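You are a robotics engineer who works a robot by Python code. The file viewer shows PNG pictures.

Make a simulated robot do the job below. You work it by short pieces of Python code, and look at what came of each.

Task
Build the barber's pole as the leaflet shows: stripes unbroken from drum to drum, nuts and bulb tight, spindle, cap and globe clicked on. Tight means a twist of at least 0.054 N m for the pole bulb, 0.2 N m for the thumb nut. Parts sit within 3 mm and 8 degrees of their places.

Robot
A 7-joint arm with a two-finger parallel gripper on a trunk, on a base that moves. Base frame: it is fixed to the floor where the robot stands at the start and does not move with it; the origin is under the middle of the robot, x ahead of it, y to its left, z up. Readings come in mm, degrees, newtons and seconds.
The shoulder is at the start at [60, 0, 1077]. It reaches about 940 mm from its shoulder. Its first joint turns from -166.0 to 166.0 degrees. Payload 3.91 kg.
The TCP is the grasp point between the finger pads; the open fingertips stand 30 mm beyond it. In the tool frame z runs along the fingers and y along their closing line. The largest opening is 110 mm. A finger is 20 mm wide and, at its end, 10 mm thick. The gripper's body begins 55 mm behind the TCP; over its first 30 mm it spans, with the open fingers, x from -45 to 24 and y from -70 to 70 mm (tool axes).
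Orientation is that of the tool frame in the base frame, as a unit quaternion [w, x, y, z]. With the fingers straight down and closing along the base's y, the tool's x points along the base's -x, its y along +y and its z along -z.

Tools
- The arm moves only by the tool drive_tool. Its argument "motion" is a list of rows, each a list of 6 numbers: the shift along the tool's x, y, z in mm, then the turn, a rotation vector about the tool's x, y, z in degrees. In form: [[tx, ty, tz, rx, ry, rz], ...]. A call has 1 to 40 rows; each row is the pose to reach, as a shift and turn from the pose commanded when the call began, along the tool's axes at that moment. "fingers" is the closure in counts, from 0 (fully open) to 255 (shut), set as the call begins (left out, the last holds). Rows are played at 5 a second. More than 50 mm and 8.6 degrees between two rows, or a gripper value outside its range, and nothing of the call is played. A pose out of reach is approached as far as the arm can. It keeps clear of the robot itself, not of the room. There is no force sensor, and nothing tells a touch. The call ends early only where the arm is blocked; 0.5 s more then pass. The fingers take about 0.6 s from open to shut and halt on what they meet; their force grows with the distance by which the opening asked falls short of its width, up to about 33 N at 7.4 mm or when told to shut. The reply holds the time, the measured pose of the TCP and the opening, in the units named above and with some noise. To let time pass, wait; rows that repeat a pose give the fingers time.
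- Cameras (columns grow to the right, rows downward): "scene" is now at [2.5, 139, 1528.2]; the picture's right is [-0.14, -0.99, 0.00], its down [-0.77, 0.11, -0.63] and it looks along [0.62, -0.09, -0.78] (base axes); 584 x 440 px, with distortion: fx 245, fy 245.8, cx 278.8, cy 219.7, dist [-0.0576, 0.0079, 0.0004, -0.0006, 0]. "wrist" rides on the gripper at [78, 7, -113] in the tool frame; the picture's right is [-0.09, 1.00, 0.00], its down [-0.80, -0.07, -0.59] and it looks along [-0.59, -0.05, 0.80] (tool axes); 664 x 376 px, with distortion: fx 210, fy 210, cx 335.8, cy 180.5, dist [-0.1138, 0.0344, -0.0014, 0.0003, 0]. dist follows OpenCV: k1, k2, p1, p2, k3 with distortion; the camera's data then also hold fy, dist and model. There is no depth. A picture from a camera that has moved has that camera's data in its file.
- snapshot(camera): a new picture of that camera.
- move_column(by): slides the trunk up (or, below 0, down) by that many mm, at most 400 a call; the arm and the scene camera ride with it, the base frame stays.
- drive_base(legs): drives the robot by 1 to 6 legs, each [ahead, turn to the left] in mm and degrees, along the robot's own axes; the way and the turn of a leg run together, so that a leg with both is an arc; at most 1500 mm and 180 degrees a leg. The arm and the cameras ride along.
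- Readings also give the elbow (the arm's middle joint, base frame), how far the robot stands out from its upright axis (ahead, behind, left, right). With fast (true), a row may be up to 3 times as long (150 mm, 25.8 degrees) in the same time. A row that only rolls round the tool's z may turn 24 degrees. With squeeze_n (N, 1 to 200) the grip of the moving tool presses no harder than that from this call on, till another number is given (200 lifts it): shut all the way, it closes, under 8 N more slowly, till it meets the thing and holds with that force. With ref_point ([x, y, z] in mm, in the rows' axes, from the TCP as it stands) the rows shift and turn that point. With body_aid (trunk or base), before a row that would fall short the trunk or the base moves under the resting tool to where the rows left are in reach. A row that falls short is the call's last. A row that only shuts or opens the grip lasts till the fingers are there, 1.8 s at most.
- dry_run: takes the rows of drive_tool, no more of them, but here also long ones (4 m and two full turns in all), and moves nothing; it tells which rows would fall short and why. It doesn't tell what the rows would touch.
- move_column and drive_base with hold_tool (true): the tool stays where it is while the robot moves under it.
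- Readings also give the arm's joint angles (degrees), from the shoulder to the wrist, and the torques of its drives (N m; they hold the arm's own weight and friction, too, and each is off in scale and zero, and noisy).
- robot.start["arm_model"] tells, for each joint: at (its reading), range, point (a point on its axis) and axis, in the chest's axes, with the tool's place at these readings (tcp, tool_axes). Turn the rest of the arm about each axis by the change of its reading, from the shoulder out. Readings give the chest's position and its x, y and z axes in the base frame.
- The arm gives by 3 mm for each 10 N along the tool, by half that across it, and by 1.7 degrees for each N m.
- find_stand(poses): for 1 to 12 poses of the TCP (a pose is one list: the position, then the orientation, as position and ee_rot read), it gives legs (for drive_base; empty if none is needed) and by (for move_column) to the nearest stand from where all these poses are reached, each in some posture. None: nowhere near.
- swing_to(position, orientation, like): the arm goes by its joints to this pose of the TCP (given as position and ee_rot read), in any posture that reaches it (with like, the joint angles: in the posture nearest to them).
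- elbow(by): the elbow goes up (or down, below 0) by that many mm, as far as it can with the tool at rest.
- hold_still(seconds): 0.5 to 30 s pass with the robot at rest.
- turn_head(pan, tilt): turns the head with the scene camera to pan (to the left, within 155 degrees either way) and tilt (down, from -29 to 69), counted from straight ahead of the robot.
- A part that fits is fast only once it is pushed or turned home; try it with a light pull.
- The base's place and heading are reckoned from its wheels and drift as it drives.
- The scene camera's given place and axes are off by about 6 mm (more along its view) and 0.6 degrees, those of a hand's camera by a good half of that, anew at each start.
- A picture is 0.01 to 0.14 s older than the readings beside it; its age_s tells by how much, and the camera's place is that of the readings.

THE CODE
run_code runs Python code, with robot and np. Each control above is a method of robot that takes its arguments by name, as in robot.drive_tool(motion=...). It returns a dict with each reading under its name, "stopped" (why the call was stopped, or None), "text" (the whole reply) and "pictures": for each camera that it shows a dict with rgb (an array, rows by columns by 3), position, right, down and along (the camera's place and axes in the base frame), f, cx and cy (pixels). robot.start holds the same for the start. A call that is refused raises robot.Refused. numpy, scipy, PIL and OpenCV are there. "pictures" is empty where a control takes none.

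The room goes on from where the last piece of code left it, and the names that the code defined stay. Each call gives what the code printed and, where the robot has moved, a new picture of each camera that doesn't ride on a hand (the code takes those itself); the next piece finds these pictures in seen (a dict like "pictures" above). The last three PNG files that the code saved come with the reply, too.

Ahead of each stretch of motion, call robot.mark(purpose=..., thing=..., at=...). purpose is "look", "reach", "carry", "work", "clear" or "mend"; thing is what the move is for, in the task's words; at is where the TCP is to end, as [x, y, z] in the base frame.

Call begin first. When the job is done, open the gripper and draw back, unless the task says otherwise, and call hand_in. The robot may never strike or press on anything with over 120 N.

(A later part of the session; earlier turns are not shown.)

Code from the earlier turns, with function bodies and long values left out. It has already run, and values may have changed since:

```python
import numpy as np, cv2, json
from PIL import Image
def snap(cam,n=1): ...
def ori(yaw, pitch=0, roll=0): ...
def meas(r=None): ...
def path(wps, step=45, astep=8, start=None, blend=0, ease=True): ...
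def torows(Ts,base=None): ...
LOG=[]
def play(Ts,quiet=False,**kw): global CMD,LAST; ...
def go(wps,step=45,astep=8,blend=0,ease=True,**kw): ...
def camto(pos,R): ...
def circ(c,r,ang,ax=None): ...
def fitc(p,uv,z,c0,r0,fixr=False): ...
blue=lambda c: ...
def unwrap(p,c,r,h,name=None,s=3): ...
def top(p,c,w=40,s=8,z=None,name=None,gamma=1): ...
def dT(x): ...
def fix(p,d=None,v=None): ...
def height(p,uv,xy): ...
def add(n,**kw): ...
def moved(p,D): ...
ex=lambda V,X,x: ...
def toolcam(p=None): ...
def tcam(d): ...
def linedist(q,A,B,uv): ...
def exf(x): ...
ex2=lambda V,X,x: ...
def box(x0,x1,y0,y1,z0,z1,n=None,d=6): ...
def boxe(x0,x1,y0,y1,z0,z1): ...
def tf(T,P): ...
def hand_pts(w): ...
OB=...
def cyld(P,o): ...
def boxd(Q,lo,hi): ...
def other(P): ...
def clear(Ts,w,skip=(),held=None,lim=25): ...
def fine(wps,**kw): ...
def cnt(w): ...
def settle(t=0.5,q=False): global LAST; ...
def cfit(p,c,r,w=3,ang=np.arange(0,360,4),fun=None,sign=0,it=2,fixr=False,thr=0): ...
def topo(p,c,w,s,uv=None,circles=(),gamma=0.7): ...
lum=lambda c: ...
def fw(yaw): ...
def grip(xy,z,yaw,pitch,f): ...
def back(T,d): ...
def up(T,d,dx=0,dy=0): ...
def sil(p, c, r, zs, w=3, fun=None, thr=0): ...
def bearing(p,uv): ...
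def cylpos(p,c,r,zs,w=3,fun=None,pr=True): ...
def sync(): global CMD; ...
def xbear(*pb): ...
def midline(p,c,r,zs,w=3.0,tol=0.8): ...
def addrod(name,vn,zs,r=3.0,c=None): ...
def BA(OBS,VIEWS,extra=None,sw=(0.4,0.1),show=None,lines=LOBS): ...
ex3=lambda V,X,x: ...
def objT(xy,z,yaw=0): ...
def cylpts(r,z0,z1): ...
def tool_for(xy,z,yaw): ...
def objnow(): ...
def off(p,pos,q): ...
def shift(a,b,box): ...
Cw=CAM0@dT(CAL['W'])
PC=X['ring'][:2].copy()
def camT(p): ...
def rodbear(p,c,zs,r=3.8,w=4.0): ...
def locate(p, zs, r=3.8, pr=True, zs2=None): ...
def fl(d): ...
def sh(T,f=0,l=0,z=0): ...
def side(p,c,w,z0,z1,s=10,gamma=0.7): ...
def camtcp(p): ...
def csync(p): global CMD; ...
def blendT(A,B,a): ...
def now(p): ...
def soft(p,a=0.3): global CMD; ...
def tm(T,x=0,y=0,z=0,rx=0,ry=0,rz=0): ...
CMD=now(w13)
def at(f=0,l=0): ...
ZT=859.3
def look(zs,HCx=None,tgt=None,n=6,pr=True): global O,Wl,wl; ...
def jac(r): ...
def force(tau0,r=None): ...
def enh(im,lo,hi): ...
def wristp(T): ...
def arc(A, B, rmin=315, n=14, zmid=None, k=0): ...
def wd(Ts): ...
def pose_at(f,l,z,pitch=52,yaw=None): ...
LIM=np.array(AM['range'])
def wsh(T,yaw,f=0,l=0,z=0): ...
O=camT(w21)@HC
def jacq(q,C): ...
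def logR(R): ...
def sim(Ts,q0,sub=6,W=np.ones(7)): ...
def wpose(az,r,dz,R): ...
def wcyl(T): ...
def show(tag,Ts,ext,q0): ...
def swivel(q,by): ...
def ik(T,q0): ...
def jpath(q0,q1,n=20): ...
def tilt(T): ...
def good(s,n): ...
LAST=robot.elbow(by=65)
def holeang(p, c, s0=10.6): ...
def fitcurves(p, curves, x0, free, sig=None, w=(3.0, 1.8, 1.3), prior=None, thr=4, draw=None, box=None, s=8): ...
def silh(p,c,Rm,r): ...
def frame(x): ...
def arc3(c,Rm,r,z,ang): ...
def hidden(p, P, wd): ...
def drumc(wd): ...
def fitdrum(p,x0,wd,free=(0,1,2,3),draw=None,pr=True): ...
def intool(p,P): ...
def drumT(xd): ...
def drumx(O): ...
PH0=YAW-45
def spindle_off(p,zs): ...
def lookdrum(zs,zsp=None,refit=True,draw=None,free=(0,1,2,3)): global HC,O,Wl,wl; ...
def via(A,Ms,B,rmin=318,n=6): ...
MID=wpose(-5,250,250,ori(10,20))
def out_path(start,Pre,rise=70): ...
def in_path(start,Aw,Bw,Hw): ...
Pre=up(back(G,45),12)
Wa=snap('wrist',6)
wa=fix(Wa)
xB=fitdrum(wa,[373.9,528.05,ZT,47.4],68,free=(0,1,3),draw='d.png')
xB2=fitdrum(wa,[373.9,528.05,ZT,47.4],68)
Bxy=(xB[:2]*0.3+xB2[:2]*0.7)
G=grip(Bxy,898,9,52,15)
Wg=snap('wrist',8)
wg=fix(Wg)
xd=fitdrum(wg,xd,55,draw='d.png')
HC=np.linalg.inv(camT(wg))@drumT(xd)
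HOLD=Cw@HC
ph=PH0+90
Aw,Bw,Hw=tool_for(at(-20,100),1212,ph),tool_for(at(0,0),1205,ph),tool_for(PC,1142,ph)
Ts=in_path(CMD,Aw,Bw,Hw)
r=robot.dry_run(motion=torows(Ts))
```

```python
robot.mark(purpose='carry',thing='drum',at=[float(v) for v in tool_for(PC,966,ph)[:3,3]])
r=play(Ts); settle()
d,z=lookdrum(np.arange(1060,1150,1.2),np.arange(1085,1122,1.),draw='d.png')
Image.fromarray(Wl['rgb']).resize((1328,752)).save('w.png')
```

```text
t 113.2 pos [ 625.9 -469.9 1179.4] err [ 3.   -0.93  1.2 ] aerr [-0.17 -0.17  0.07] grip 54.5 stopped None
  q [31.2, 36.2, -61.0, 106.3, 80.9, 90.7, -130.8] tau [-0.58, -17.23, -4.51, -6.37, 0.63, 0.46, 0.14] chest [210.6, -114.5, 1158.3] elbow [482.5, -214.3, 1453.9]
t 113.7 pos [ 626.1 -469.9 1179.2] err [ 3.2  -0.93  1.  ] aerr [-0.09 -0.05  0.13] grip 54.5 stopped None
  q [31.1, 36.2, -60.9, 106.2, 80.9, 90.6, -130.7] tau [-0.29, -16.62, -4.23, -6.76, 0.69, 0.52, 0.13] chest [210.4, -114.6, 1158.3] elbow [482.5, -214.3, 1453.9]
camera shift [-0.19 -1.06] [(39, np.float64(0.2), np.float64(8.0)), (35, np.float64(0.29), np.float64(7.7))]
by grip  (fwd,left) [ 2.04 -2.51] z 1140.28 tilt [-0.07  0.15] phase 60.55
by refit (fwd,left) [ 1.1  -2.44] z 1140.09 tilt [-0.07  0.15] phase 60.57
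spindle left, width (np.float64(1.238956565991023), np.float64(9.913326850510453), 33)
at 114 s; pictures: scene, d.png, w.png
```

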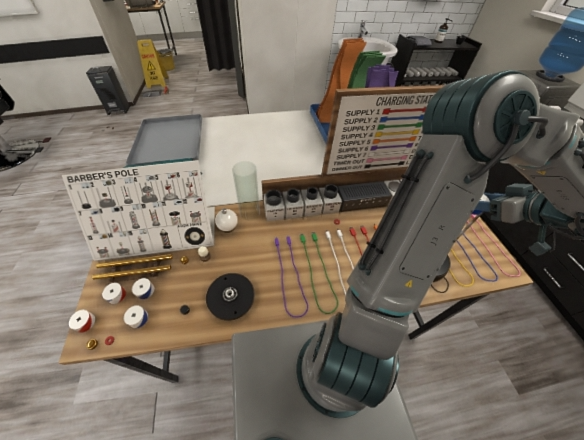

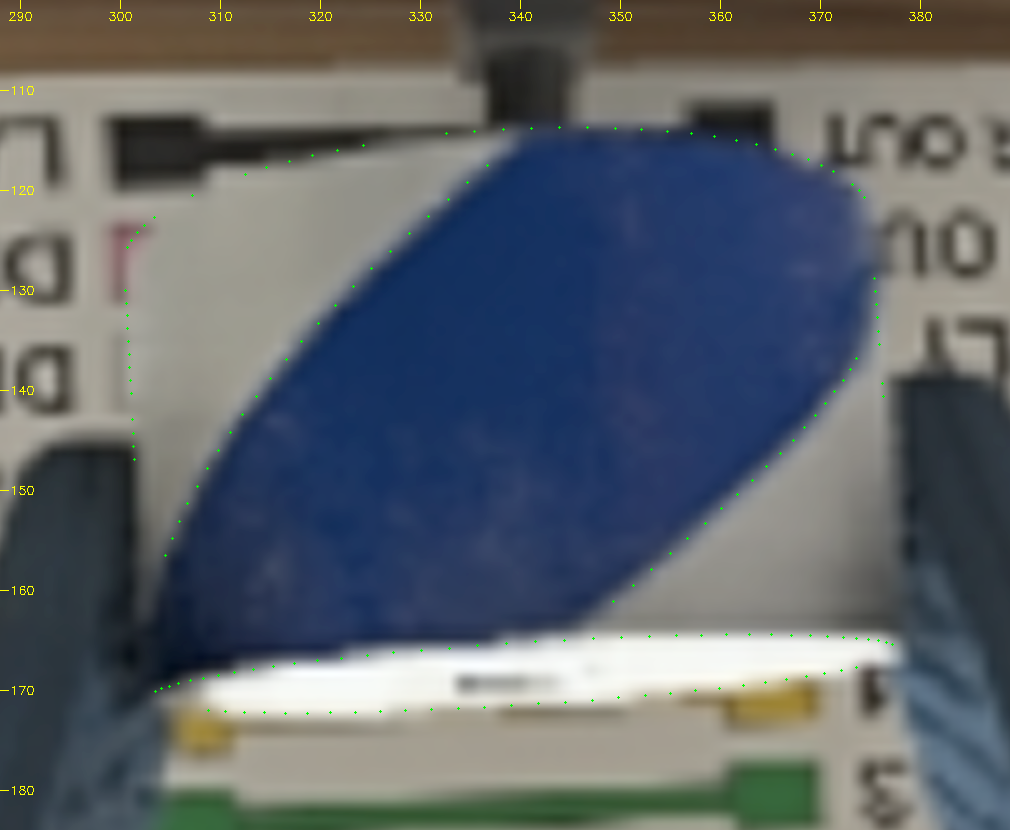

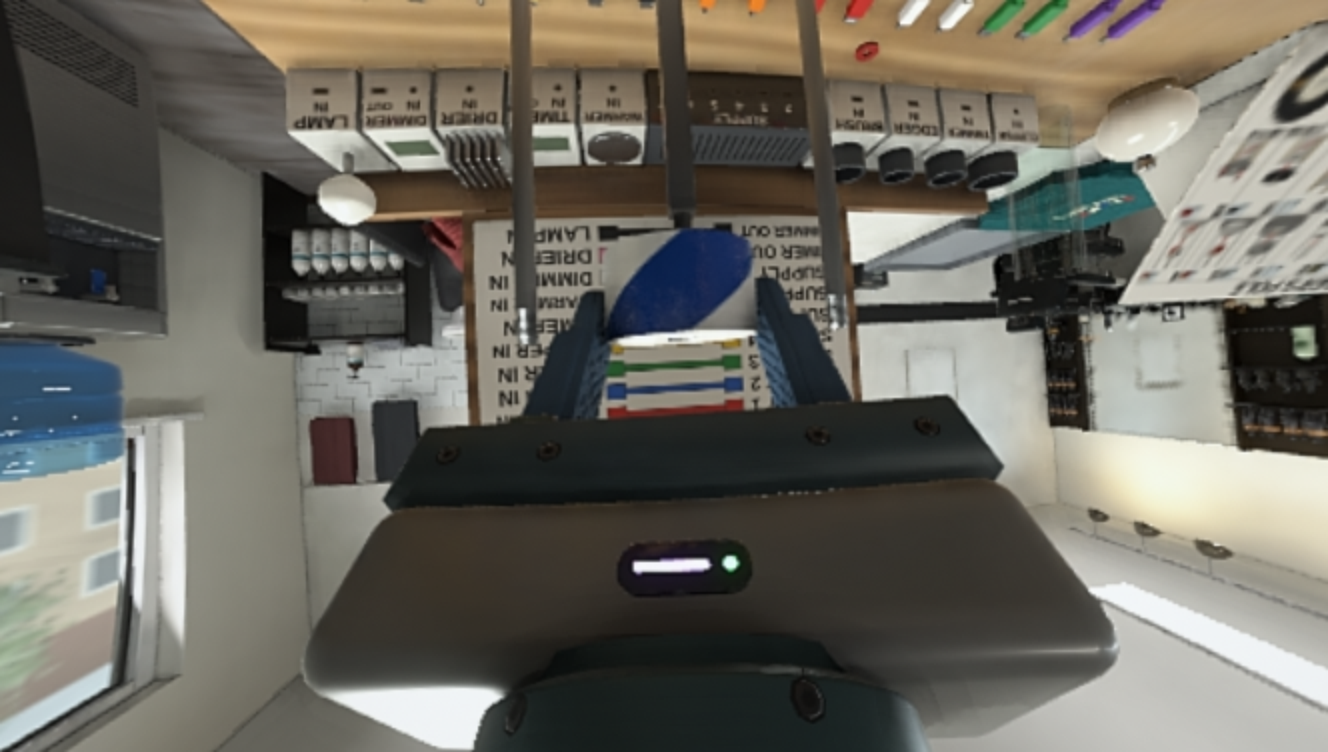

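```python
tau0=LAST['joint torques']
xd=fitdrum(wl,drumx(O),55,pr=False); HC=np.linalg.inv(camT(wl))@drumT(xd); HOLD=Cw@HC
d=fl(xd[:2]-PC); z=xd[2]
T1=sh(CMD,-1.1-d[0],1.1-d[1],1137.5-z); T2=sh(T1,0,0,-16.5)
r=play([blendT(CMD,T1,0.6),T1]+[blendT(T1,T2,a) for a in (0.2,0.45,0.7,0.9,1)]); settle()
print('force',force(tau0))
d,z=lookdrum(np.arange(1050,1150,1.2),np.arange(1065,1105,1.))
```

```text
t 115.3 pos [ 620.  -467.2 1158. ] err [ 0.17 -1.06 -1.11] aerr [-0.16 -0.22  0.09] grip 54.5 stopped None
  q [32.1, 37.3, -59.7, 108.3, 81.7, 89.9, -133.7] tau [0.22, -16.14, -4.07, -6.39, 0.61, 0.59, 0.08] chest [210.5, -114.6, 1158.3] elbow [487.6, -217.0, 1449.0]
t 115.8 pos [ 619.8 -467.4 1158. ] err [-0.03 -1.26 -1.11] aerr [-0.17 -0.17  0.07] grip 54.5 stopped None
  q [32.1, 37.3, -59.7, 108.3, 81.6, 89.9, -133.7] tau [-0.43, -17.19, -4.37, -6.39, 0.64, 0.59, 0.14] chest [210.5, -114.6, 1158.3] elbow [487.6, -217.0, 1449.0]
force [-0.52  0.9   0.76]
camera shift [-0.15 -1.21] [(54, np.float64(0.23), np.float64(8.2)), (47, np.float64(0.23), np.float64(7.7))]
by grip  (fwd,left) [-2.94  1.17] z 1121.26 tilt [-0.12  0.07] phase 60.61
by refit (fwd,left) [-2.63  1.26] z 1121.32 tilt [-0.12  0.07] phase 61.16
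spindle left, width (np.float64(1.5913981373879298), np.float64(9.475503727032855), 21)
at 116 s; pictures: scene
```

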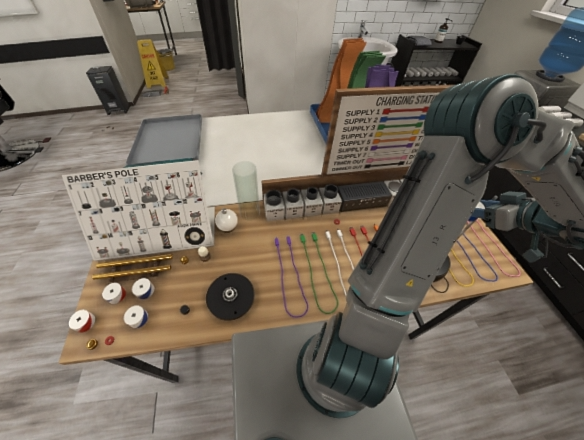

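```python
T3=sh(CMD,-0.3-(-2.8),0.3-1.2,969-1121.3)
Ts=path([T3],step=25); r=play(Ts); settle()
print('force',force(tau0))
d,z=lookdrum(np.arange(925,1040,1.2),draw='d.png')
Image.fromarray(Wl['rgb']).resize((1328,752)).save('w.png')
```

```text
t 118.0 pos [ 623.4 -468.9 1005.8] err [ 0.92 -2.56 -1.01] aerr [-0.17 -0.17  0.07] grip 54.5 stopped None
  q [39.0, 53.2, -49.2, 111.2, 93.4, 87.3, -149.7] tau [-0.76, -19.77, -4.29, -4.73, 0.6, 0.72, 0.16] chest [210.4, -112.7, 1156.1] elbow [539.4, -277.8, 1366.9]
t 118.5 pos [ 623.5 -468.9 1005.7] err [ 1.02 -2.56 -1.11] aerr [-0.17 -0.17  0.07] grip 54.5 stopped None
  q [39.0, 53.2, -49.2, 111.2, 93.4, 87.3, -149.7] tau [-0.63, -19.95, -4.37, -4.56, 0.58, 0.82, 0.11] chest [210.4, -112.7, 1156.1] elbow [539.4, -277.8, 1366.9]
force [-2.25  3.87  5.48]
camera shift [-1.64 -1.83] [(41, np.float64(0.21), np.float64(7.8)), (54, np.float64(0.26), np.float64(7.6))]
by grip  (fwd,left) [-0.65 -0.31] z 968.92 tilt [-0.08  0.17] phase 60.60
by refit (fwd,left) [-0.8  0.2] z 969.02 tilt [-0.08  0.17] phase 62.28
at 119 s; pictures: scene, d.png, w.png
```

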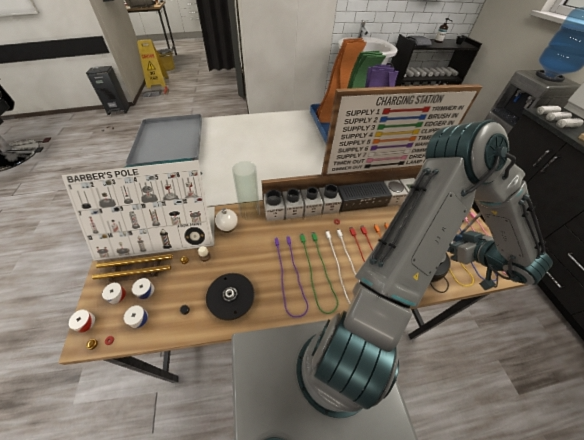

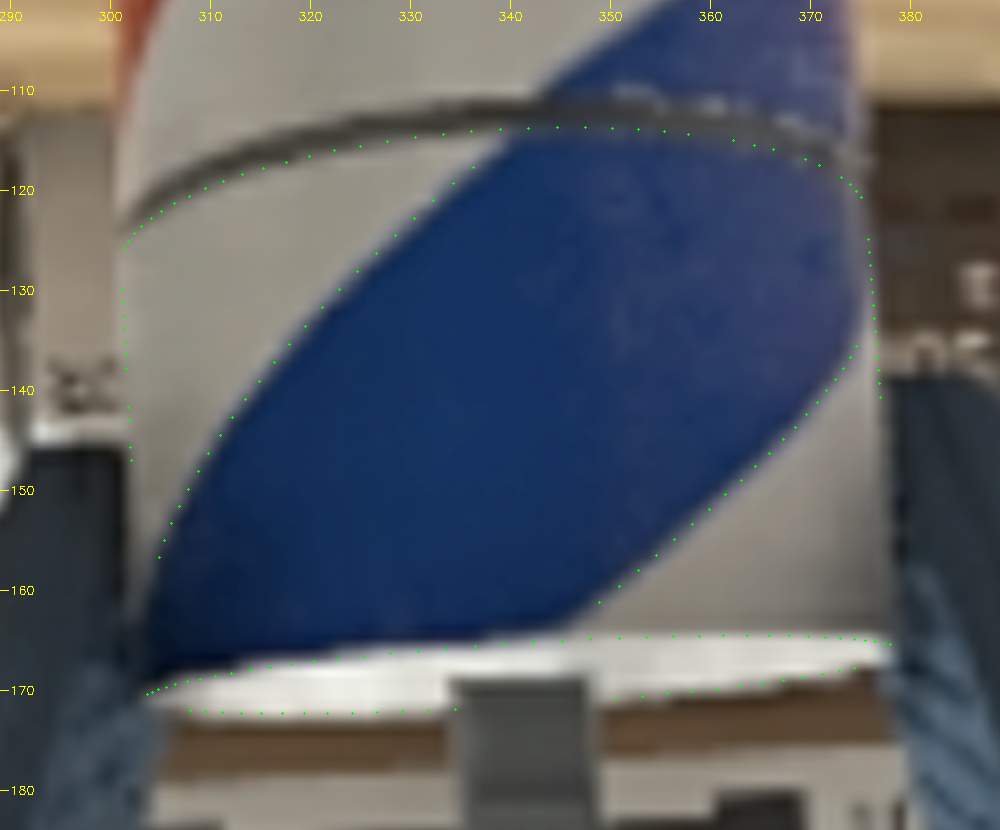

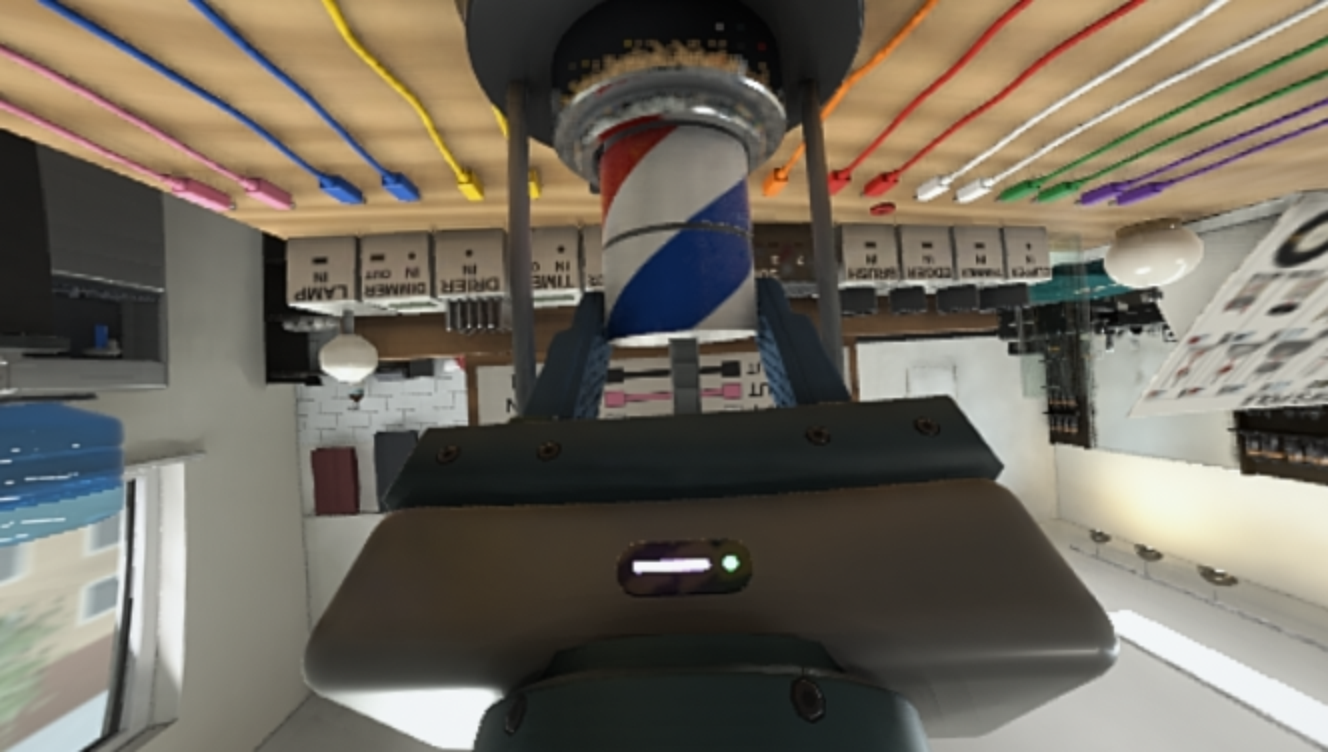

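```python
def seat_and_leave(dl,nextname,nextxy,nextyaw,top_z,wnext=68,zg=895):
    global G,Pre,Ts,Wa,wa
    r=play([sh(CMD,*dl)]*2,quiet=True)
    OB['drums']=(PC[0],PC[1],27.5,934,top_z)
    G=grip(nextxy,zg,nextyaw,52,15); Pre=up(back(G,45),12)
    Ts=out_path(CMD,Pre)
    c=clear(Ts,68,skip=('drums',),lim=15); s=show('out',Ts,path([G],start=Pre),LAST['joint angles']); wd(Ts)
    print(robot.dry_run(motion=torows(Ts[:40]))['text'])
    return c,s
c,s=seat_and_leave((0.5,0,-2.8),'dC',(384.85,445.1),3.9,998)
d,z=lookdrum(np.arange(925,1040,1.2),draw='d.png'); print(force(tau0))
```

```text
clear 33 {('finger', 'rod1'): (9.0, 0), ('finger', 'rod2'): (13.2, 0)}
out L 1369 end [-133.  118. -104.   95.   76.   72.   54.] ext [-131.  118.  -98.   94.   77.   65.   55.   24.  136.  984.] j2 22..118 j4max 134 err 0.2
wrist distance 354..548
every row is in reach
camera shift [ 0.69 -0.05] [(36, np.float64(0.19), np.float64(7.6)), (48, np.float64(0.26), np.float64(7.7))]
by grip  (fwd,left) [-0.88  0.45] z 967.51 tilt [-0.08  0.14] phase 60.55
by refit (fwd,left) [-2.13  0.74] z 967.67 tilt [-0.08  0.14] phase 61.46
[-2.39  4.11  4.09]
at 119 s; pictures: scene, d.png
```

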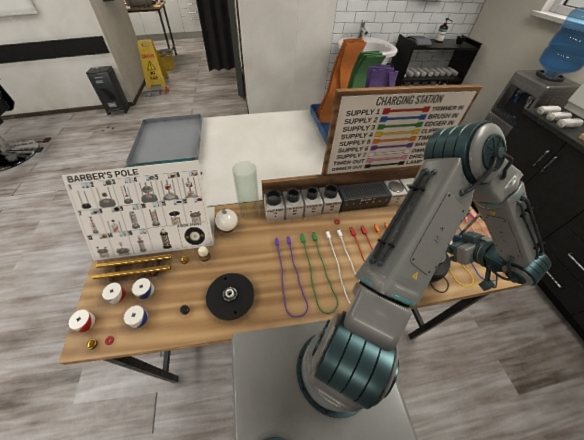

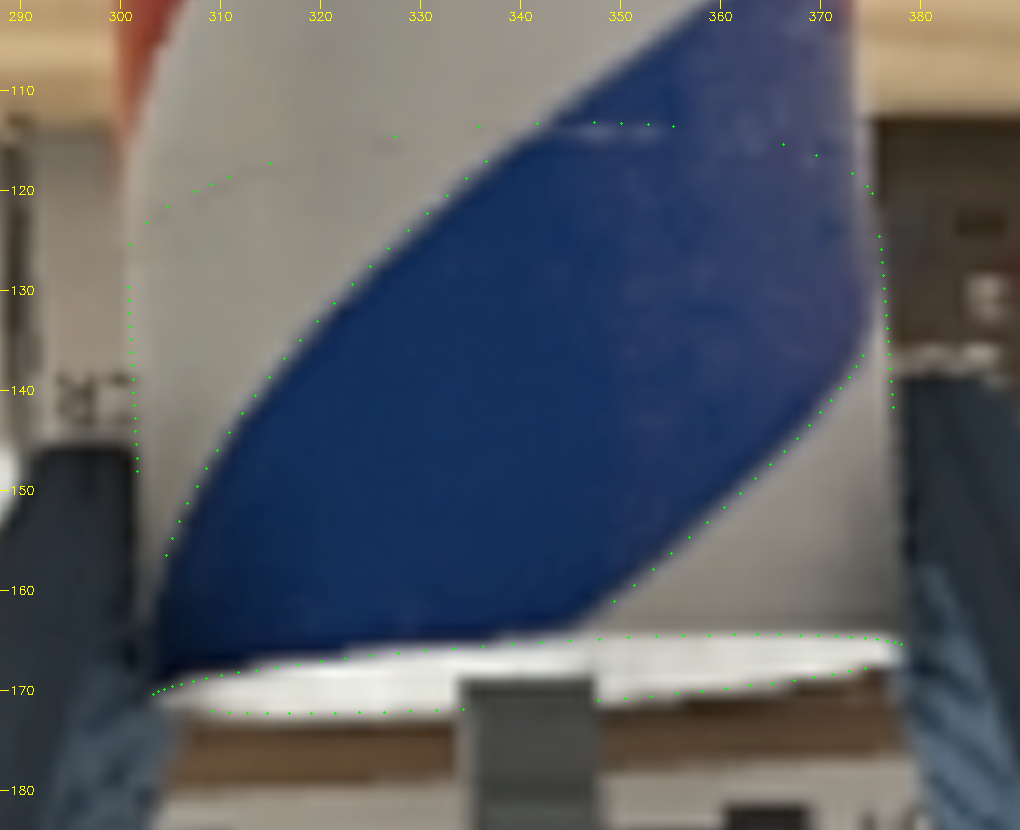

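```python
print(LIM.T); print(np.round(s[:len(Ts):2]).astype(int))
print(wcyl(CMD),wcyl(pose_at(-70,90,1232,38)),wcyl(MID),wcyl(Pre))
```

```text
[[-164.  -84. -147.    2. -164. -115. -172.]
 [ 164.  118.  147.  147.  164.  115.  172.]]
[[  40   52  -51  112   92   89 -150  534 -274 1370    0]
 [  37   43  -60  114   84   90 -144  502 -249 1420    0]
 [  23   31  -73  117   74   84 -130  461 -175 1478    0]
 [  -9   22  -97  120   61   77 -116  411  -86 1511    0]
 [ -29   32 -108  124   66   77 -107  436   -4 1487    0]
 [ -45   43 -116  128   68   79  -96  434   84 1447    0]
 [ -58   54 -123  131   67   83  -84  399  165 1399    0]
 [ -71   64 -128  134   65   89  -72  342  224 1344    0]
 [ -77   73 -122  134   77   87  -60  308  257 1287    0]
 [ -84   82 -117  131   87   84  -47  264  275 1229    0]
 [ -93   90 -113  127   93   79  -32  209  276 1173    0]
 [-101   97 -111  123   94   75  -16  156  263 1123    0]
 [-109  104 -110  117   92   73    1  109  238 1080    0]
 [-117  109 -111  111   88   73   17   70  205 1045    0]
 [-124  114 -112  105   82   75   33   40  171 1017    0]
 [-130  118 -113   98   78   78   47   21  140  993    0]
 [-133  118 -104   95   76   72   54   13  126  988    0]]
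(np.float64(-76.01627221322362), np.float64(474.2713813238529), np.float64(-26.42705489183436)) (np.float64(-76.37513949107054), np.float64(363.6233227805846), np.float64(236.74220448937808)) (np.float64(-5.000000000000002), np.float64(250.0), np.float64(250.0)) (np.float64(88.62000532169563), np.float64(539.5769811825235), np.float64(-95.88463116858543))
at 119 s; pictures: none, as the robot has not moved
```

```python
for i in range(len(LOG)-8,len(LOG)): print(i,np.round(LOG[i][0][:3,3]),LOG[i][1]['joint angles'],LOG[i][1]['t'])
i0=[i for i in range(len(LOG)) if abs(LOG[i][1]['t']-105.8)<0.11][0]
Tin=in_path(LOG[i0][0],Aw,Bw,Hw); q0=LOG[i0][1]['joint angles']
si=sim(Tin,q0); print(np.round(si[::2]).astype(int))
si=sim(Tin,q0,sub=30); print(np.round(si[-1]).astype(int))
sr=sim(Tin[::-1],LOG[i0+1][1]['joint angles']); print(np.round(sr[::2]).astype(int))
```

```text
46 [ 625. -469.  970.] [-60.9, -64.0, -122.6, 113.7, 8.8, 19.0, -98.5] 95.5
47 [325. 525. 940.] [-82.6, 63.6, 9.5, 73.1, -65.6, 72.0, 134.2] 103.1
48 [360. 526. 898.] [-79.9, 66.8, 8.2, 75.5, -72.4, 64.3, 136.2] 104.8
49 [360. 526. 896.] [-80.0, 66.6, 8.1, 76.0, -72.6, 64.1, 136.4] 105.8
50 [ 623. -469. 1178.] [31.2, 36.2, -61.0, 106.3, 80.9, 90.7, -130.8] 113.2
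51 [ 620. -466. 1159.] [32.1, 37.3, -59.7, 108.3, 81.7, 89.9, -133.7] 115.3
52 [ 622. -466. 1007.] [39.0, 53.2, -49.2, 111.2, 93.4, 87.3, -149.7] 118.0
53 [ 623. -466. 1004.] [38.7, 53.9, -49.7, 111.3, 93.9, 87.9, -149.9] 119.0
[[ -80   64    8   78  -72   65  135  256  257 1292    0]
 [ -76   54    9   85  -71   63  131  279  228 1351    0]
 [ -67   47    8   94  -73   55  129  323  198 1389    0]
 [ -59   40    7  102  -74   46  125  356  157 1426    0]
 [ -50   33    6  109  -74   38  117  379  109 1457    0]
 [ -40   24    5  116  -70   31  107  384   52 1488    0]
 [ -28   16    7  123  -60   25   88  373   -7 1512    0]
 [ -13    7   11  127  -38   23   58  341  -59 1530    0]
 [  -4   -3    8  132  -13   27   24  284  -91 1538    0]
 [  -3  -14   -2  134   -2   38    5  219 -115 1535    0]
 [  -3  -15  -16  133    3   38  -16  210 -127 1533    0]
 [  -9  -12  -38  129   20   34  -48  232 -139 1535    0]
 [ -16   -9  -64  126   41   41  -82  247 -150 1535    0]
 [ -32   -8  -96  122   50   55 -105  255 -165 1533    0]
 [ -48  -23 -111  110   36   54  -99  218 -260 1500    0]
 [ -59  -34 -120  105   29   48  -98  225 -327 1461    0]]
[ -58  -37 -118  106   27   46  -97  218 -339 1451    0]
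[[  31   36  -61  106   81   91 -131  483 -212 1453    0]
 [  28   31  -65  103   77   92 -124  459 -193 1475    0]
 [  10   15  -75  118   67   81 -123  377 -134 1522    0]
 [ -17   -5  -75  124   50   50  -98  265 -144 1536    0]
 [ -12  -10  -50  127   31   36  -67  240 -144 1535    0]
 [  -5  -13  -26  131   11   35  -31  222 -131 1535    0]
 [  -2  -17   -7  134   -1   42   -4  197 -122 1531    0]
 [  -3   -8    4  133   -5   32   12  252 -102 1538    0]
 [  -6    2   13  130  -25   24   41  313  -78 1536    0]
 [ -19   12   11  125  -51   24   75  362  -37 1522    0]
 [ -32   21    8  119  -67   28   99  386   21 1500    0]
 [ -43   28    8  113  -74   35  114  388   77 1473    0]
 [ -52   36    9  106  -76   43  122  375  131 1441    0]
 [ -61   44   10   98  -75   52  127  349  178 1406    0]
 [ -70   50   11   90  -74   60  131  309  214 1371    0]
 [ -78   59   12   80  -72   67  133  266  244 1321    0]]
at 119 s; pictures: none, as the robot has not moved
```

```python
def out2(start,Pre,E1,M,rise=70):
    A1=sh(back(start,50),-15,0,15); A1[2,3]=max(A1[2,3],start[2,3]+40)
    mid=[pose_at(-72,15,1150,52,22)] if A1[2,3]<1110 else []
    return path([A1]+mid+[E1]+via(E1,[M],up(Pre,rise))+[Pre],blend=40,start=start)
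q0=LAST['joint angles']
for f,l,z,pi in [(-35,100,1248,52),(-70,90,1232,52),(-70,90,1232,45),(-70,110,1215,52),(-60,100,1240,60)]:
  for M in [MID,wpose(-5,230,260,ori(10,25)),wpose(-5,270,230,ori(10,30)),wpose(-5,220,250,ori(10,35))]:
    T_s=out2(CMD,Pre,pose_at(f,l,z,pi,20),M); s=show(str((f,l,z,pi))+str(np.round(wcyl(M))),T_s,path([G],start=Pre),q0)
```

```text
(-35, 100, 1248, 52)[ -5. 250. 250.] L 1379 end [-133.  118. -104.   95.   76.   72.   54.] ext [-131.  118.  -98.   94.   77.   65.   55.   24.  136.  984.] j2 9..118 j4max 134 err 0.3
(-35, 100, 1248, 52)[ -5. 230. 260.] L 1382 end [-133.  118. -104.   95.   76.   72.   54.] ext [-131.  118.  -98.   94.   77.   65.   55.   24.  136.  984.] j2 8..118 j4max 136 err 0.3
(-35, 100, 1248, 52)[ -5. 270. 230.] L 1399 end [-134.  113.  -98.   95.   71.   67.   55.] ext [-131.  116.  -96.   94.   74.   63.   55.   18.  138.  996.] j2 9..116 j4max 134 err 0.3
(-35, 100, 1248, 52)[ -5. 220. 250.] L 1390 end [-133.  118. -104.   95.   76.   72.   54.] ext [-131.  118.  -98.   94.   77.   65.   55.   24.  136.  984.] j2 8..118 j4max 138 err 0.4
(-70, 90, 1232, 52)[ -5. 250. 250.] L 1381 end [-133.  118. -104.   95.   76.   72.   54.] ext [-131.  118.  -98.   94.   77.   65.   55.   24.  136.  984.] j2 13..118 j4max 134 err 0.4
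(-70, 90, 1232, 52)[ -5. 230. 260.] L 1384 end [-133.  118. -104.   95.   76.   72.   54.] ext [-131.  118.  -98.   94.   77.   65.   55.   24.  136.  984.] j2 12..118 j4max 136 err 0.4
(-70, 90, 1232, 52)[ -5. 270. 230.] L 1404 end [-134.  113.  -98.   95.   71.   67.   55.] ext [-131.  116.  -96.   94.   75.   63.   55.   18.  138.  996.] j2 13..116 j4max 134 err 0.3
(-70, 90, 1232, 52)[ -5. 220. 250.] L 1394 end [-133.  118. -104.   95.   76.   72.   54.] ext [-131.  118.  -98.   94.   77.   65.   55.   24.  136.  983.] j2 11..118 j4max 138 err 0.4
(-70, 90, 1232, 45)[ -5. 250. 250.] L 1376 end [-133.  118. -104.   95.   76.   72.   54.] ext [-131.  118.  -98.   94.   77.   65.   55.   24.  136.  983.] j2 17..118 j4max 134 err 0.3
(-70, 90, 1232, 45)[ -5. 230. 260.] L 1379 end [-133.  118. -104.   95.   76.   72.   54.] ext [-131.  118.  -98.   94.   77.   65.   55.   24.  136.  984.] j2 16..118 j4max 136 err 0.3
(-70, 90, 1232, 45)[ -5. 270. 230.] L 1398 end [-134.  115. -100.   95.   73.   69.   55.] ext [-131.  118.  -98.   94.   77.   65.   55.   23.  136.  986.] j2 17..118 j4max 134 err 0.3
(-70, 90, 1232, 45)[ -5. 220. 250.] L 1389 end [-133.  118. -104.   95.   76.   73.   54.] ext [-131.  118.  -98.   94.   77.   65.   55.   24.  136.  983.] j2 16..118 j4max 138 err 0.3
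(-70, 110, 1215, 52)[ -5. 250. 250.] L 1363 end [-133.  118. -104.   95.   76.   72.   54.] ext [-131.  118.  -98.   94.   77.   65.   55.   24.  136.  984.] j2 12..118 j4max 134 err 0.5
(-70, 110, 1215, 52)[ -5. 230. 260.] L 1366 end [-133.  118. -104.   95.   76.   72.   54.] ext [-131.  118.  -98.   94.   77.   65.   55.   24.  136.  984.] j2 12..118 j4max 136 err 0.5
(-70, 110, 1215, 52)[ -5. 270. 230.] L 1386 end [-134.  113.  -99.   95.   72.   68.   55.] ext [-131.  116.  -96.   94.   75.   64.   55.   20.  137.  992.] j2 12..116 j4max 134 err 0.5
(-70, 110, 1215, 52)[ -5. 220. 250.] L 1377 end [-133.  118. -104.   95.   76.   73.   54.] ext [-131.  118.  -98.   94.   77.   65.   55.   24.  136.  983.] j2 11..118 j4max 138 err 0.5
(-60, 100, 1240, 60)[ -5. 250. 250.] L 1385 end [-70.  58.  26.  95. -80.  77. 151.] ext [ -68.   62.   23.   94.  -84.   73.  152.  316.  250. 1302.] j2 -16..62 j4max 134 err 0.3
(-60, 100, 1240, 60)[ -5. 230. 260.] L 1388 end [-62.  63.  39.  95. -89.  86. 152.] ext [ -60.   67.   36.   94.  -93.   83.  152.  365.  249. 1278.] j2 -20..67 j4max 136 err 0.3
(-60, 100, 1240, 60)[ -5. 270. 230.] L 1407 end [-69.  59.  28.  95. -82.  78. 151.] ext [ -67.   63.   25.   94.  -86.   75.  152.  325.  250. 1298.] j2 -12..63 j4max 134 err 0.2
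(-60, 100, 1240, 60)[ -5. 220. 250.] L 1396 end [ 51. -80. 116.  95.  20.  40.  87.] ext [  55.  -83.  118.   94.   21.   36.   87.   18.  186. 1184.] j2 -83..52 j4max 138 err 0.5
at 119 s; pictures: none, as the robot has not moved
```

```python
for f,l,z,pi in [(-60,100,1240,56),(-60,100,1240,60),(-60,100,1240,65),(-70,110,1225,60),(-70,110,1225,66),(-80,120,1215,66),(-80,120,1215,72)]:
  for M in [MID,wpose(-5,270,230,ori(10,30)),wpose(-5,290,210,ori(10,40)),wpose(-5,310,190,ori(10,45))]:
    T_s=out2(CMD,Pre,pose_at(f,l,z,pi,20),M); s=sim(T_s+path([G],start=Pre),q0,sub=4)
    print((f,l,z,pi),np.round(wcyl(M)),'L %.0f'%sum(np.linalg.norm(a[:3,3]-b[:3,3]) for a,b in zip(T_s[1:],T_s[:-1])),np.round(s[-1,:10]).astype(int),'j2min %.0f'%s[:,1].min(),'maxstep',np.abs(np.diff(s[:,:7],axis=0)).max().round())
```

```text
(-60, 100, 1240, 56) [ -5. 250. 250.] L 1382 [-131  118  -98   94   77   65   55   24  136  983] j2min 5 maxstep 23.0
(-60, 100, 1240, 56) [ -5. 270. 230.] L 1405 [-131  114  -94   94   73   62   56   15  140 1002] j2min 4 maxstep 26.0
(-60, 100, 1240, 56) [ -5. 290. 210.] L 1436 [-131  109  -89   94   67   57   58    6  146 1031] j2min 5 maxstep 17.0
(-60, 100, 1240, 56) [ -5. 310. 190.] L 1463 [ -64   64   29   94  -88   77  152  338  250 1293] j2min -5 maxstep 67.0
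(-60, 100, 1240, 60) [ -5. 250. 250.] L 1385 [ -68   62   23   94  -84   73  152  317  250 1302] j2min -16 maxstep 22.0
(-60, 100, 1240, 60) [ -5. 270. 230.] L 1407 [ -66   63   26   94  -86   75  152  326  250 1298] j2min -12 maxstep 27.0
(-60, 100, 1240, 60) [ -5. 290. 210.] L 1438 [ -62   66   33   94  -91   81  152  353  250 1284] j2min -8 maxstep 44.0
(-60, 100, 1240, 60) [ -5. 310. 190.] L 1465 [ -63   65   31   94  -89   79  152  345  250 1289] j2min -4 maxstep 69.0
(-60, 100, 1240, 65) [ -5. 250. 250.] L 1390 [ -67   63   25   94  -85   74  152  322  250 1300] j2min -16 maxstep 22.0
(-60, 100, 1240, 65) [ -5. 270. 230.] L 1411 [ -66   64   27   94  -87   76  152  331  250 1296] j2min -12 maxstep 27.0
(-60, 100, 1240, 65) [ -5. 290. 210.] L 1441 [ -61   66   34   94  -92   82  152  359  249 1281] j2min -8 maxstep 45.0
(-60, 100, 1240, 65) [ -5. 310. 190.] L 1468 [ -62   65   32   94  -90   80  152  351  250 1286] j2min -4 maxstep 72.0
(-70, 110, 1225, 60) [ -5. 250. 250.] L 1375 [ -67   63   24   94  -85   74  152  321  250 1300] j2min -16 maxstep 22.0
(-70, 110, 1225, 60) [ -5. 270. 230.] L 1397 [ -66   63   27   94  -87   76  152  329  250 1297] j2min -12 maxstep 27.0
(-70, 110, 1225, 60) [ -5. 290. 210.] L 1431 [ -61   66   34   94  -91   81  152  356  249 1283] j2min -8 maxstep 44.0
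(-70, 110, 1225, 60) [ -5. 310. 190.] L 1459 [ -63   65   31   94  -89   79  152  346  250 1288] j2min -4 maxstep 65.0
(-70, 110, 1225, 66) [ -5. 250. 250.] L 1380 [ -67   63   26   94  -86   75  152  326  250 1298] j2min -16 maxstep 24.0
(-70, 110, 1225, 66) [ -5. 270. 230.] L 1403 [ -65   64   28   94  -88   77  152  335  250 1294] j2min -12 maxstep 28.0
(-70, 110, 1225, 66) [ -5. 290. 210.] L 1435 [ -60   67   35   94  -92   82  152  362  249 1279] j2min -8 maxstep 45.0
(-70, 110, 1225, 66) [ -5. 310. 190.] L 1462 [ -62   66   33   94  -91   81  152  353  250 1285] j2min -4 maxstep 69.0
(-80, 120, 1215, 66) [ -5. 250. 250.] L 1377 [ -66   63   27   94  -87   76  152  330  250 1296] j2min -16 maxstep 24.0
(-80, 120, 1215, 66) [ -5. 270. 230.] L 1399 [ -64   64   29   94  -88   77  152  338  250 1292] j2min -12 maxstep 27.0
(-80, 120, 1215, 66) [ -5. 290. 210.] L 1434 [ -60   67   36   94  -93   83  152  365  249 1278] j2min -8 maxstep 46.0
(-80, 120, 1215, 66) [ -5. 310. 190.] L 1462 [ -61   66   34   94  -91   81  152  356  250 1283] j2min -4 maxstep 70.0
(-80, 120, 1215, 72) [ -5. 250. 250.] L 1382 [ -65   64   28   94  -87   77  152  334  250 1295] j2min -16 maxstep 27.0
(-80, 120, 1215, 72) [ -5. 270. 230.] L 1406 [ -63   65   30   94  -89   78  152  343  250 1290] j2min -12 maxstep 29.0
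(-80, 120, 1215, 72) [ -5. 290. 210.] L 1438 [ -59   67   37   94  -94   84  152  369  249 1275] j2min -7 maxstep 47.0
(-80, 120, 1215, 72) [ -5. 310. 190.] L 1466 [ -60   67   35   94  -92   82  152  362  249 1280] j2min -3 maxstep 77.0
at 119 s; pictures: none, as the robot has not moved
```

```python
def leave(Pre,w=68,thing='drum',nthing='drum',E1=None,check=True):
    global Ts,Wa,wa
    E1=pose_at(-70,110,1225,66,20) if E1 is None else E1
    Ts=out2(CMD,Pre,E1,MID)
    c=clear(Ts,w,skip=('drums',),lim=12); s=show('out',Ts,[Pre],LAST['joint angles'])
    assert all(v[0]>3 for v in c.values())
    robot.mark(purpose='clear',thing=thing,at=[float(v) for v in Ts[1][:3,3]])
    play([CMD.copy()]*2,quiet=True,fingers=cnt(w))
    robot.mark(purpose='reach',thing=nthing,at=[float(v) for v in G[:3,3]])
    r=play(Ts); Wa=snap('wrist',6); wa=fix(Wa)
leave(Pre)
xC=fitdrum(wa,[384.85,445.1,ZT,138.9],68,draw='d.png'); print(camtcp(wa)[:3,3]-CMD[:3,3])
Image.fromarray(Wa['rgb']).resize((1328,752)).save('w.png')
```

```text
clear 33 {('finger', 'rod1'): (9.1, 0)}
out L 1380 end [-69.  59.  28.  95. -82.  78. 151.] ext [ -69.   59.   28.   95.  -82.   78.  151.  309.  241. 1324.] j2 -16..59 j4max 134 err 0.2
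t 126.9 pos [332.6 442.2 935. ] err [-1.91  0.53  0.3 ] aerr [-0.   -0.26  0.05] grip 68.5 stopped None
  q [-69.6, 58.8, 27.3, 94.9, -81.2, 78.1, 150.8] tau [-0.29, -23.29, 4.07, -5.31, -0.53, 0.64, 0.08] chest [210.2, -111.7, 1154.8] elbow [304.7, 240.9, 1326.3]
drum [385.88 444.36 859.88 138.84   0.     0.    27.5   31.8 ] 214 0.19
[-0.76  0.07 -0.06]
at 127 s; pictures: scene, d.png, w.png
```

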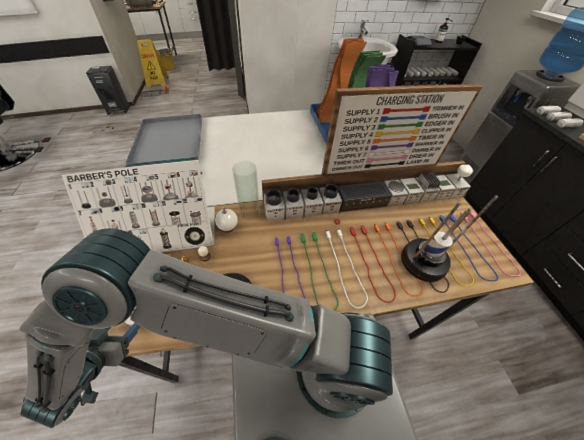

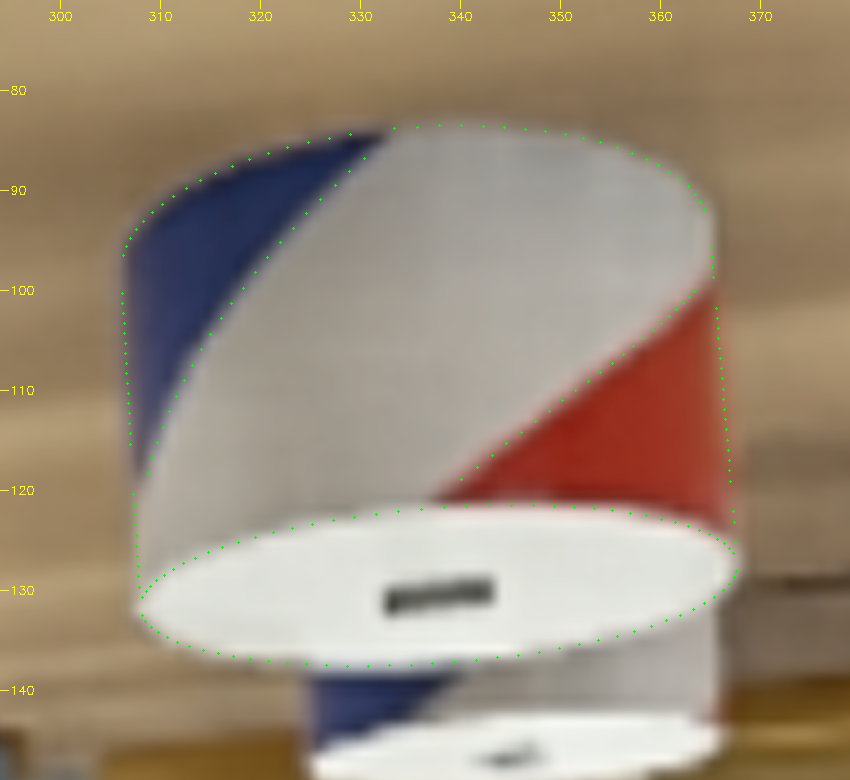

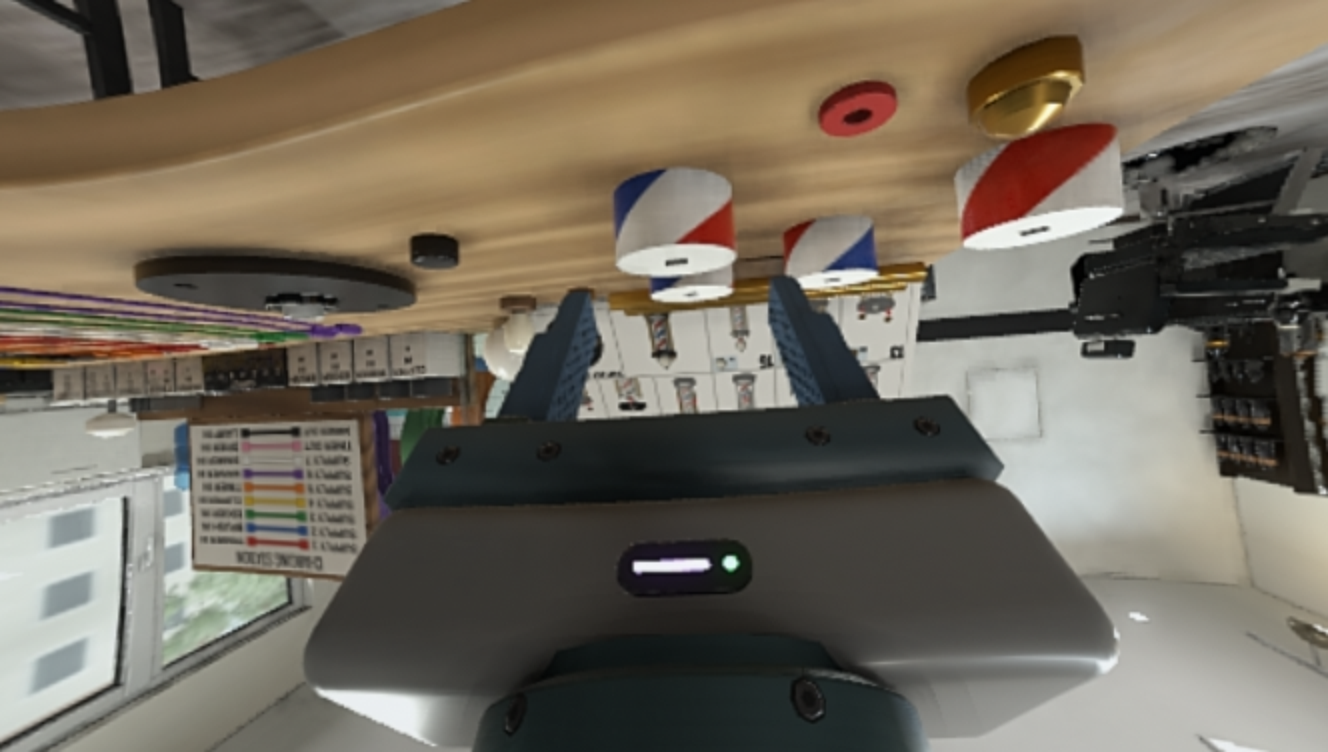

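```python
KEEP={'gB':wg,'preC':wa}
def take(name,xd0,j,yaw,z=895.5):
    global G,Wg,wg,HC,HOLD,ph,Aw,Bw,Hw,Ts
    soft(wa,0.3)
    G=grip(xd0[:2],z,yaw,52,15)
    clear(path([up(back(G,22),4),G],step=8),68,skip=(name,),lim=12)
    robot.mark(purpose='reach',thing='drum',at=[float(v) for v in G[:3,3]])
    go([up(back(G,22),4),G],step=24,quiet=True)
    Wg=snap('wrist',6); wg=fix(Wg); xd=fitdrum(wg,xd0,68); c=intool(wg,np.r_[xd[:2],xd[2]+16]); print('drum centre in tool',c)
    assert abs(c[1])<3.5
    soft(wg,0.3)
    play([tm(CMD,y=float(np.clip(c[1]*0.7,-2,2)))]*2,fingers=255,squeeze_n=25,quiet=True); settle()
    Wg=snap('wrist',8); wg=fix(Wg); KEEP['g'+name]=wg
    xd=fitdrum(wg,xd,55,draw='d.png'); HC=np.linalg.inv(camT(wg))@drumT(xd); HOLD=Cw@HC; print(np.round(HOLD[:3,3],2))
    OB.pop(name); ph=PH0+90*j
    Aw,Bw,Hw=tool_for(at(-20,100),1212,ph),tool_for(at(0,0),1205,ph),tool_for(at(-1,1),1142,ph)
    print('yaw at pole',np.degrees(np.arctan2(Hw[1,2],Hw[0,2])))
    soft(wg,0.3); Ts=in_path(CMD,Aw,Bw,Hw)
    clear(Ts,55,held=tf(HOLD,cylpts(27.5,0,32)),lim=20)
    s=show('in',Ts,path([tool_for(PC,934+32*j,ph)],start=Hw),LAST['joint angles']); wd(Ts)
    print(robot.dry_run(motion=torows(Ts))['text'])
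take('dC',xC,2,4.5)
```

```text
clear 8 {('finger', 'table'): (9.9, 7)}
drum [385.64 444.01 859.63 138.58   0.     0.    27.5   31.8 ] 217 0.19
drum centre in tool [ 5.08  1.69 25.25]
t 129.2 pos [368.5 445.  895.5] err [-1.73  1.25  0.06] aerr [ 0.03 -0.06  0.08] grip 54.1 stopped None
  q [-67.7, 62.5, 24.1, 94.2, -85.4, 73.8, 152.1] tau [-0.5, -23.39, 3.87, -4.7, -0.45, 0.52, 0.12] chest [210.2, -111.9, 1154.8] elbow [320.7, 245.2, 1299.8]
drum [384.96 445.32 859.43 139.24   0.     0.    27.5   31.8 ] 172 0.11
[18.59  0.1  34.63]
yaw at pole 15.838705966074587
clear 30 {('finger', 'rod1'): (15.6, 29), ('finger', 'rod2'): (17.2, 28)}
in L 1237 end [  31.   31.  -58.  111.   81.   82. -127.] ext [  39.   47.  -49.  115.   94.   82. -145.  519. -259. 1398.] j2 -17..60 j4max 135 err 0.2
wrist distance 352..547
every row is in reach
at 129 s; pictures: scene, d.png
```

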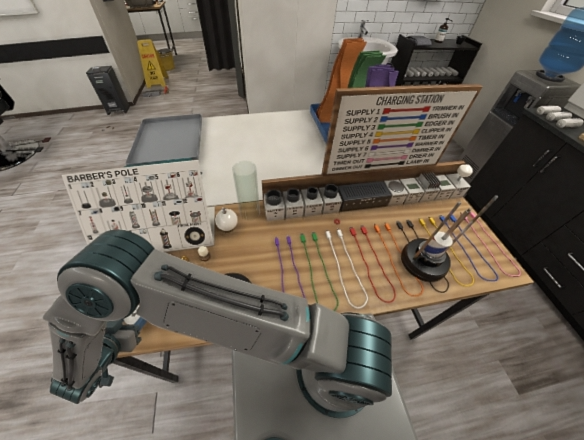

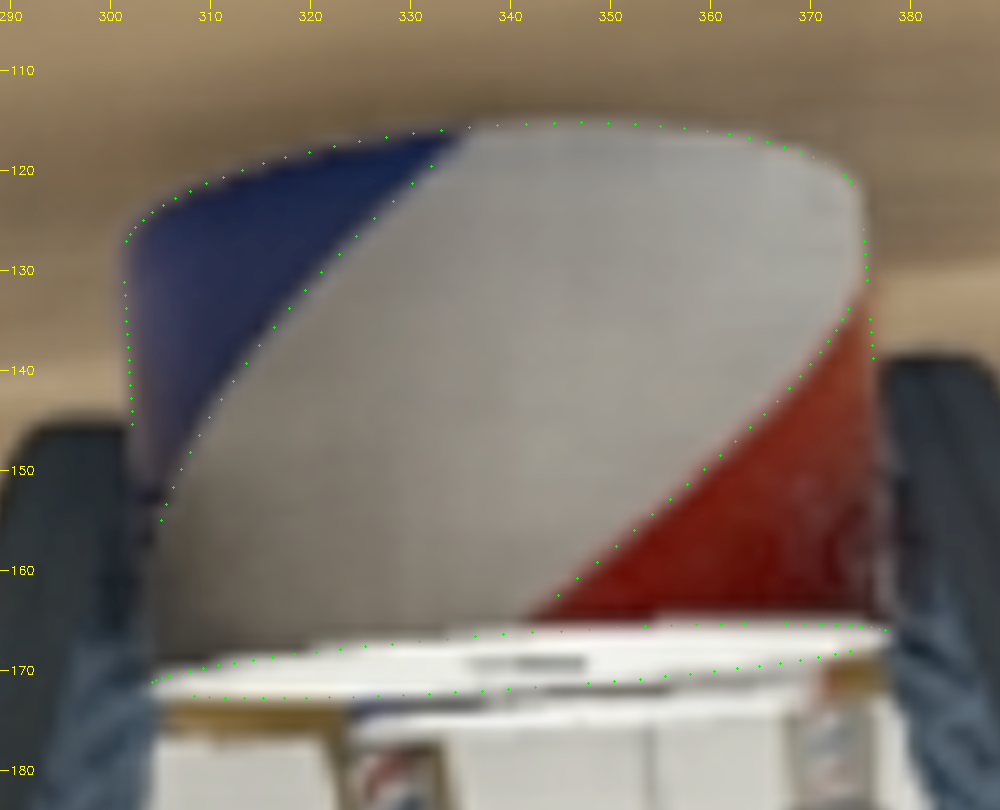

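```python
def carry(j):
    global d,z
    robot.mark(purpose='carry',thing='drum',at=[float(v) for v in tool_for(PC,934+32*j,ph)[:3,3]])
    r=play(Ts,quiet=True); settle()
    lo=max(1085,934+32*j+6)
    d,z=lookdrum(np.arange(1060,1150,1.2),np.arange(lo,1122,1.),draw='d.png')
    Image.fromarray(Wl['rgb']).resize((1328,752)).save('w.png')
carry(2)
```

```text
t 136.0 pos [ 620.  -466.  1175.4] err [-0.56  1.34 -2.5 ] aerr [0.02 0.16 0.03] grip 54.1 stopped None
  q [34.4, 28.6, -52.8, 111.5, 79.2, 78.8, -127.5] tau [-0.47, -15.81, -2.78, -7.02, 0.7, 0.5, 0.14] chest [210.0, -114.7, 1157.5] elbow [441.3, -206.7, 1482.2]
camera shift [-0.32 -0.61] [(53, np.float64(0.29), np.float64(8.2)), (27, np.float64(0.32), np.float64(7.9))]
by grip  (fwd,left) [-1.76  2.15] z 1139.95 tilt [-0.01 -0.  ] phase 150.44
by refit (fwd,left) [-2.28  2.1 ] z 1139.80 tilt [-0.01 -0.  ] phase 150.25
spindle left, width (np.float64(0.24049851460472052), np.float64(9.651806047530288), 37)
at 136 s; pictures: scene, d.png, w.png
```

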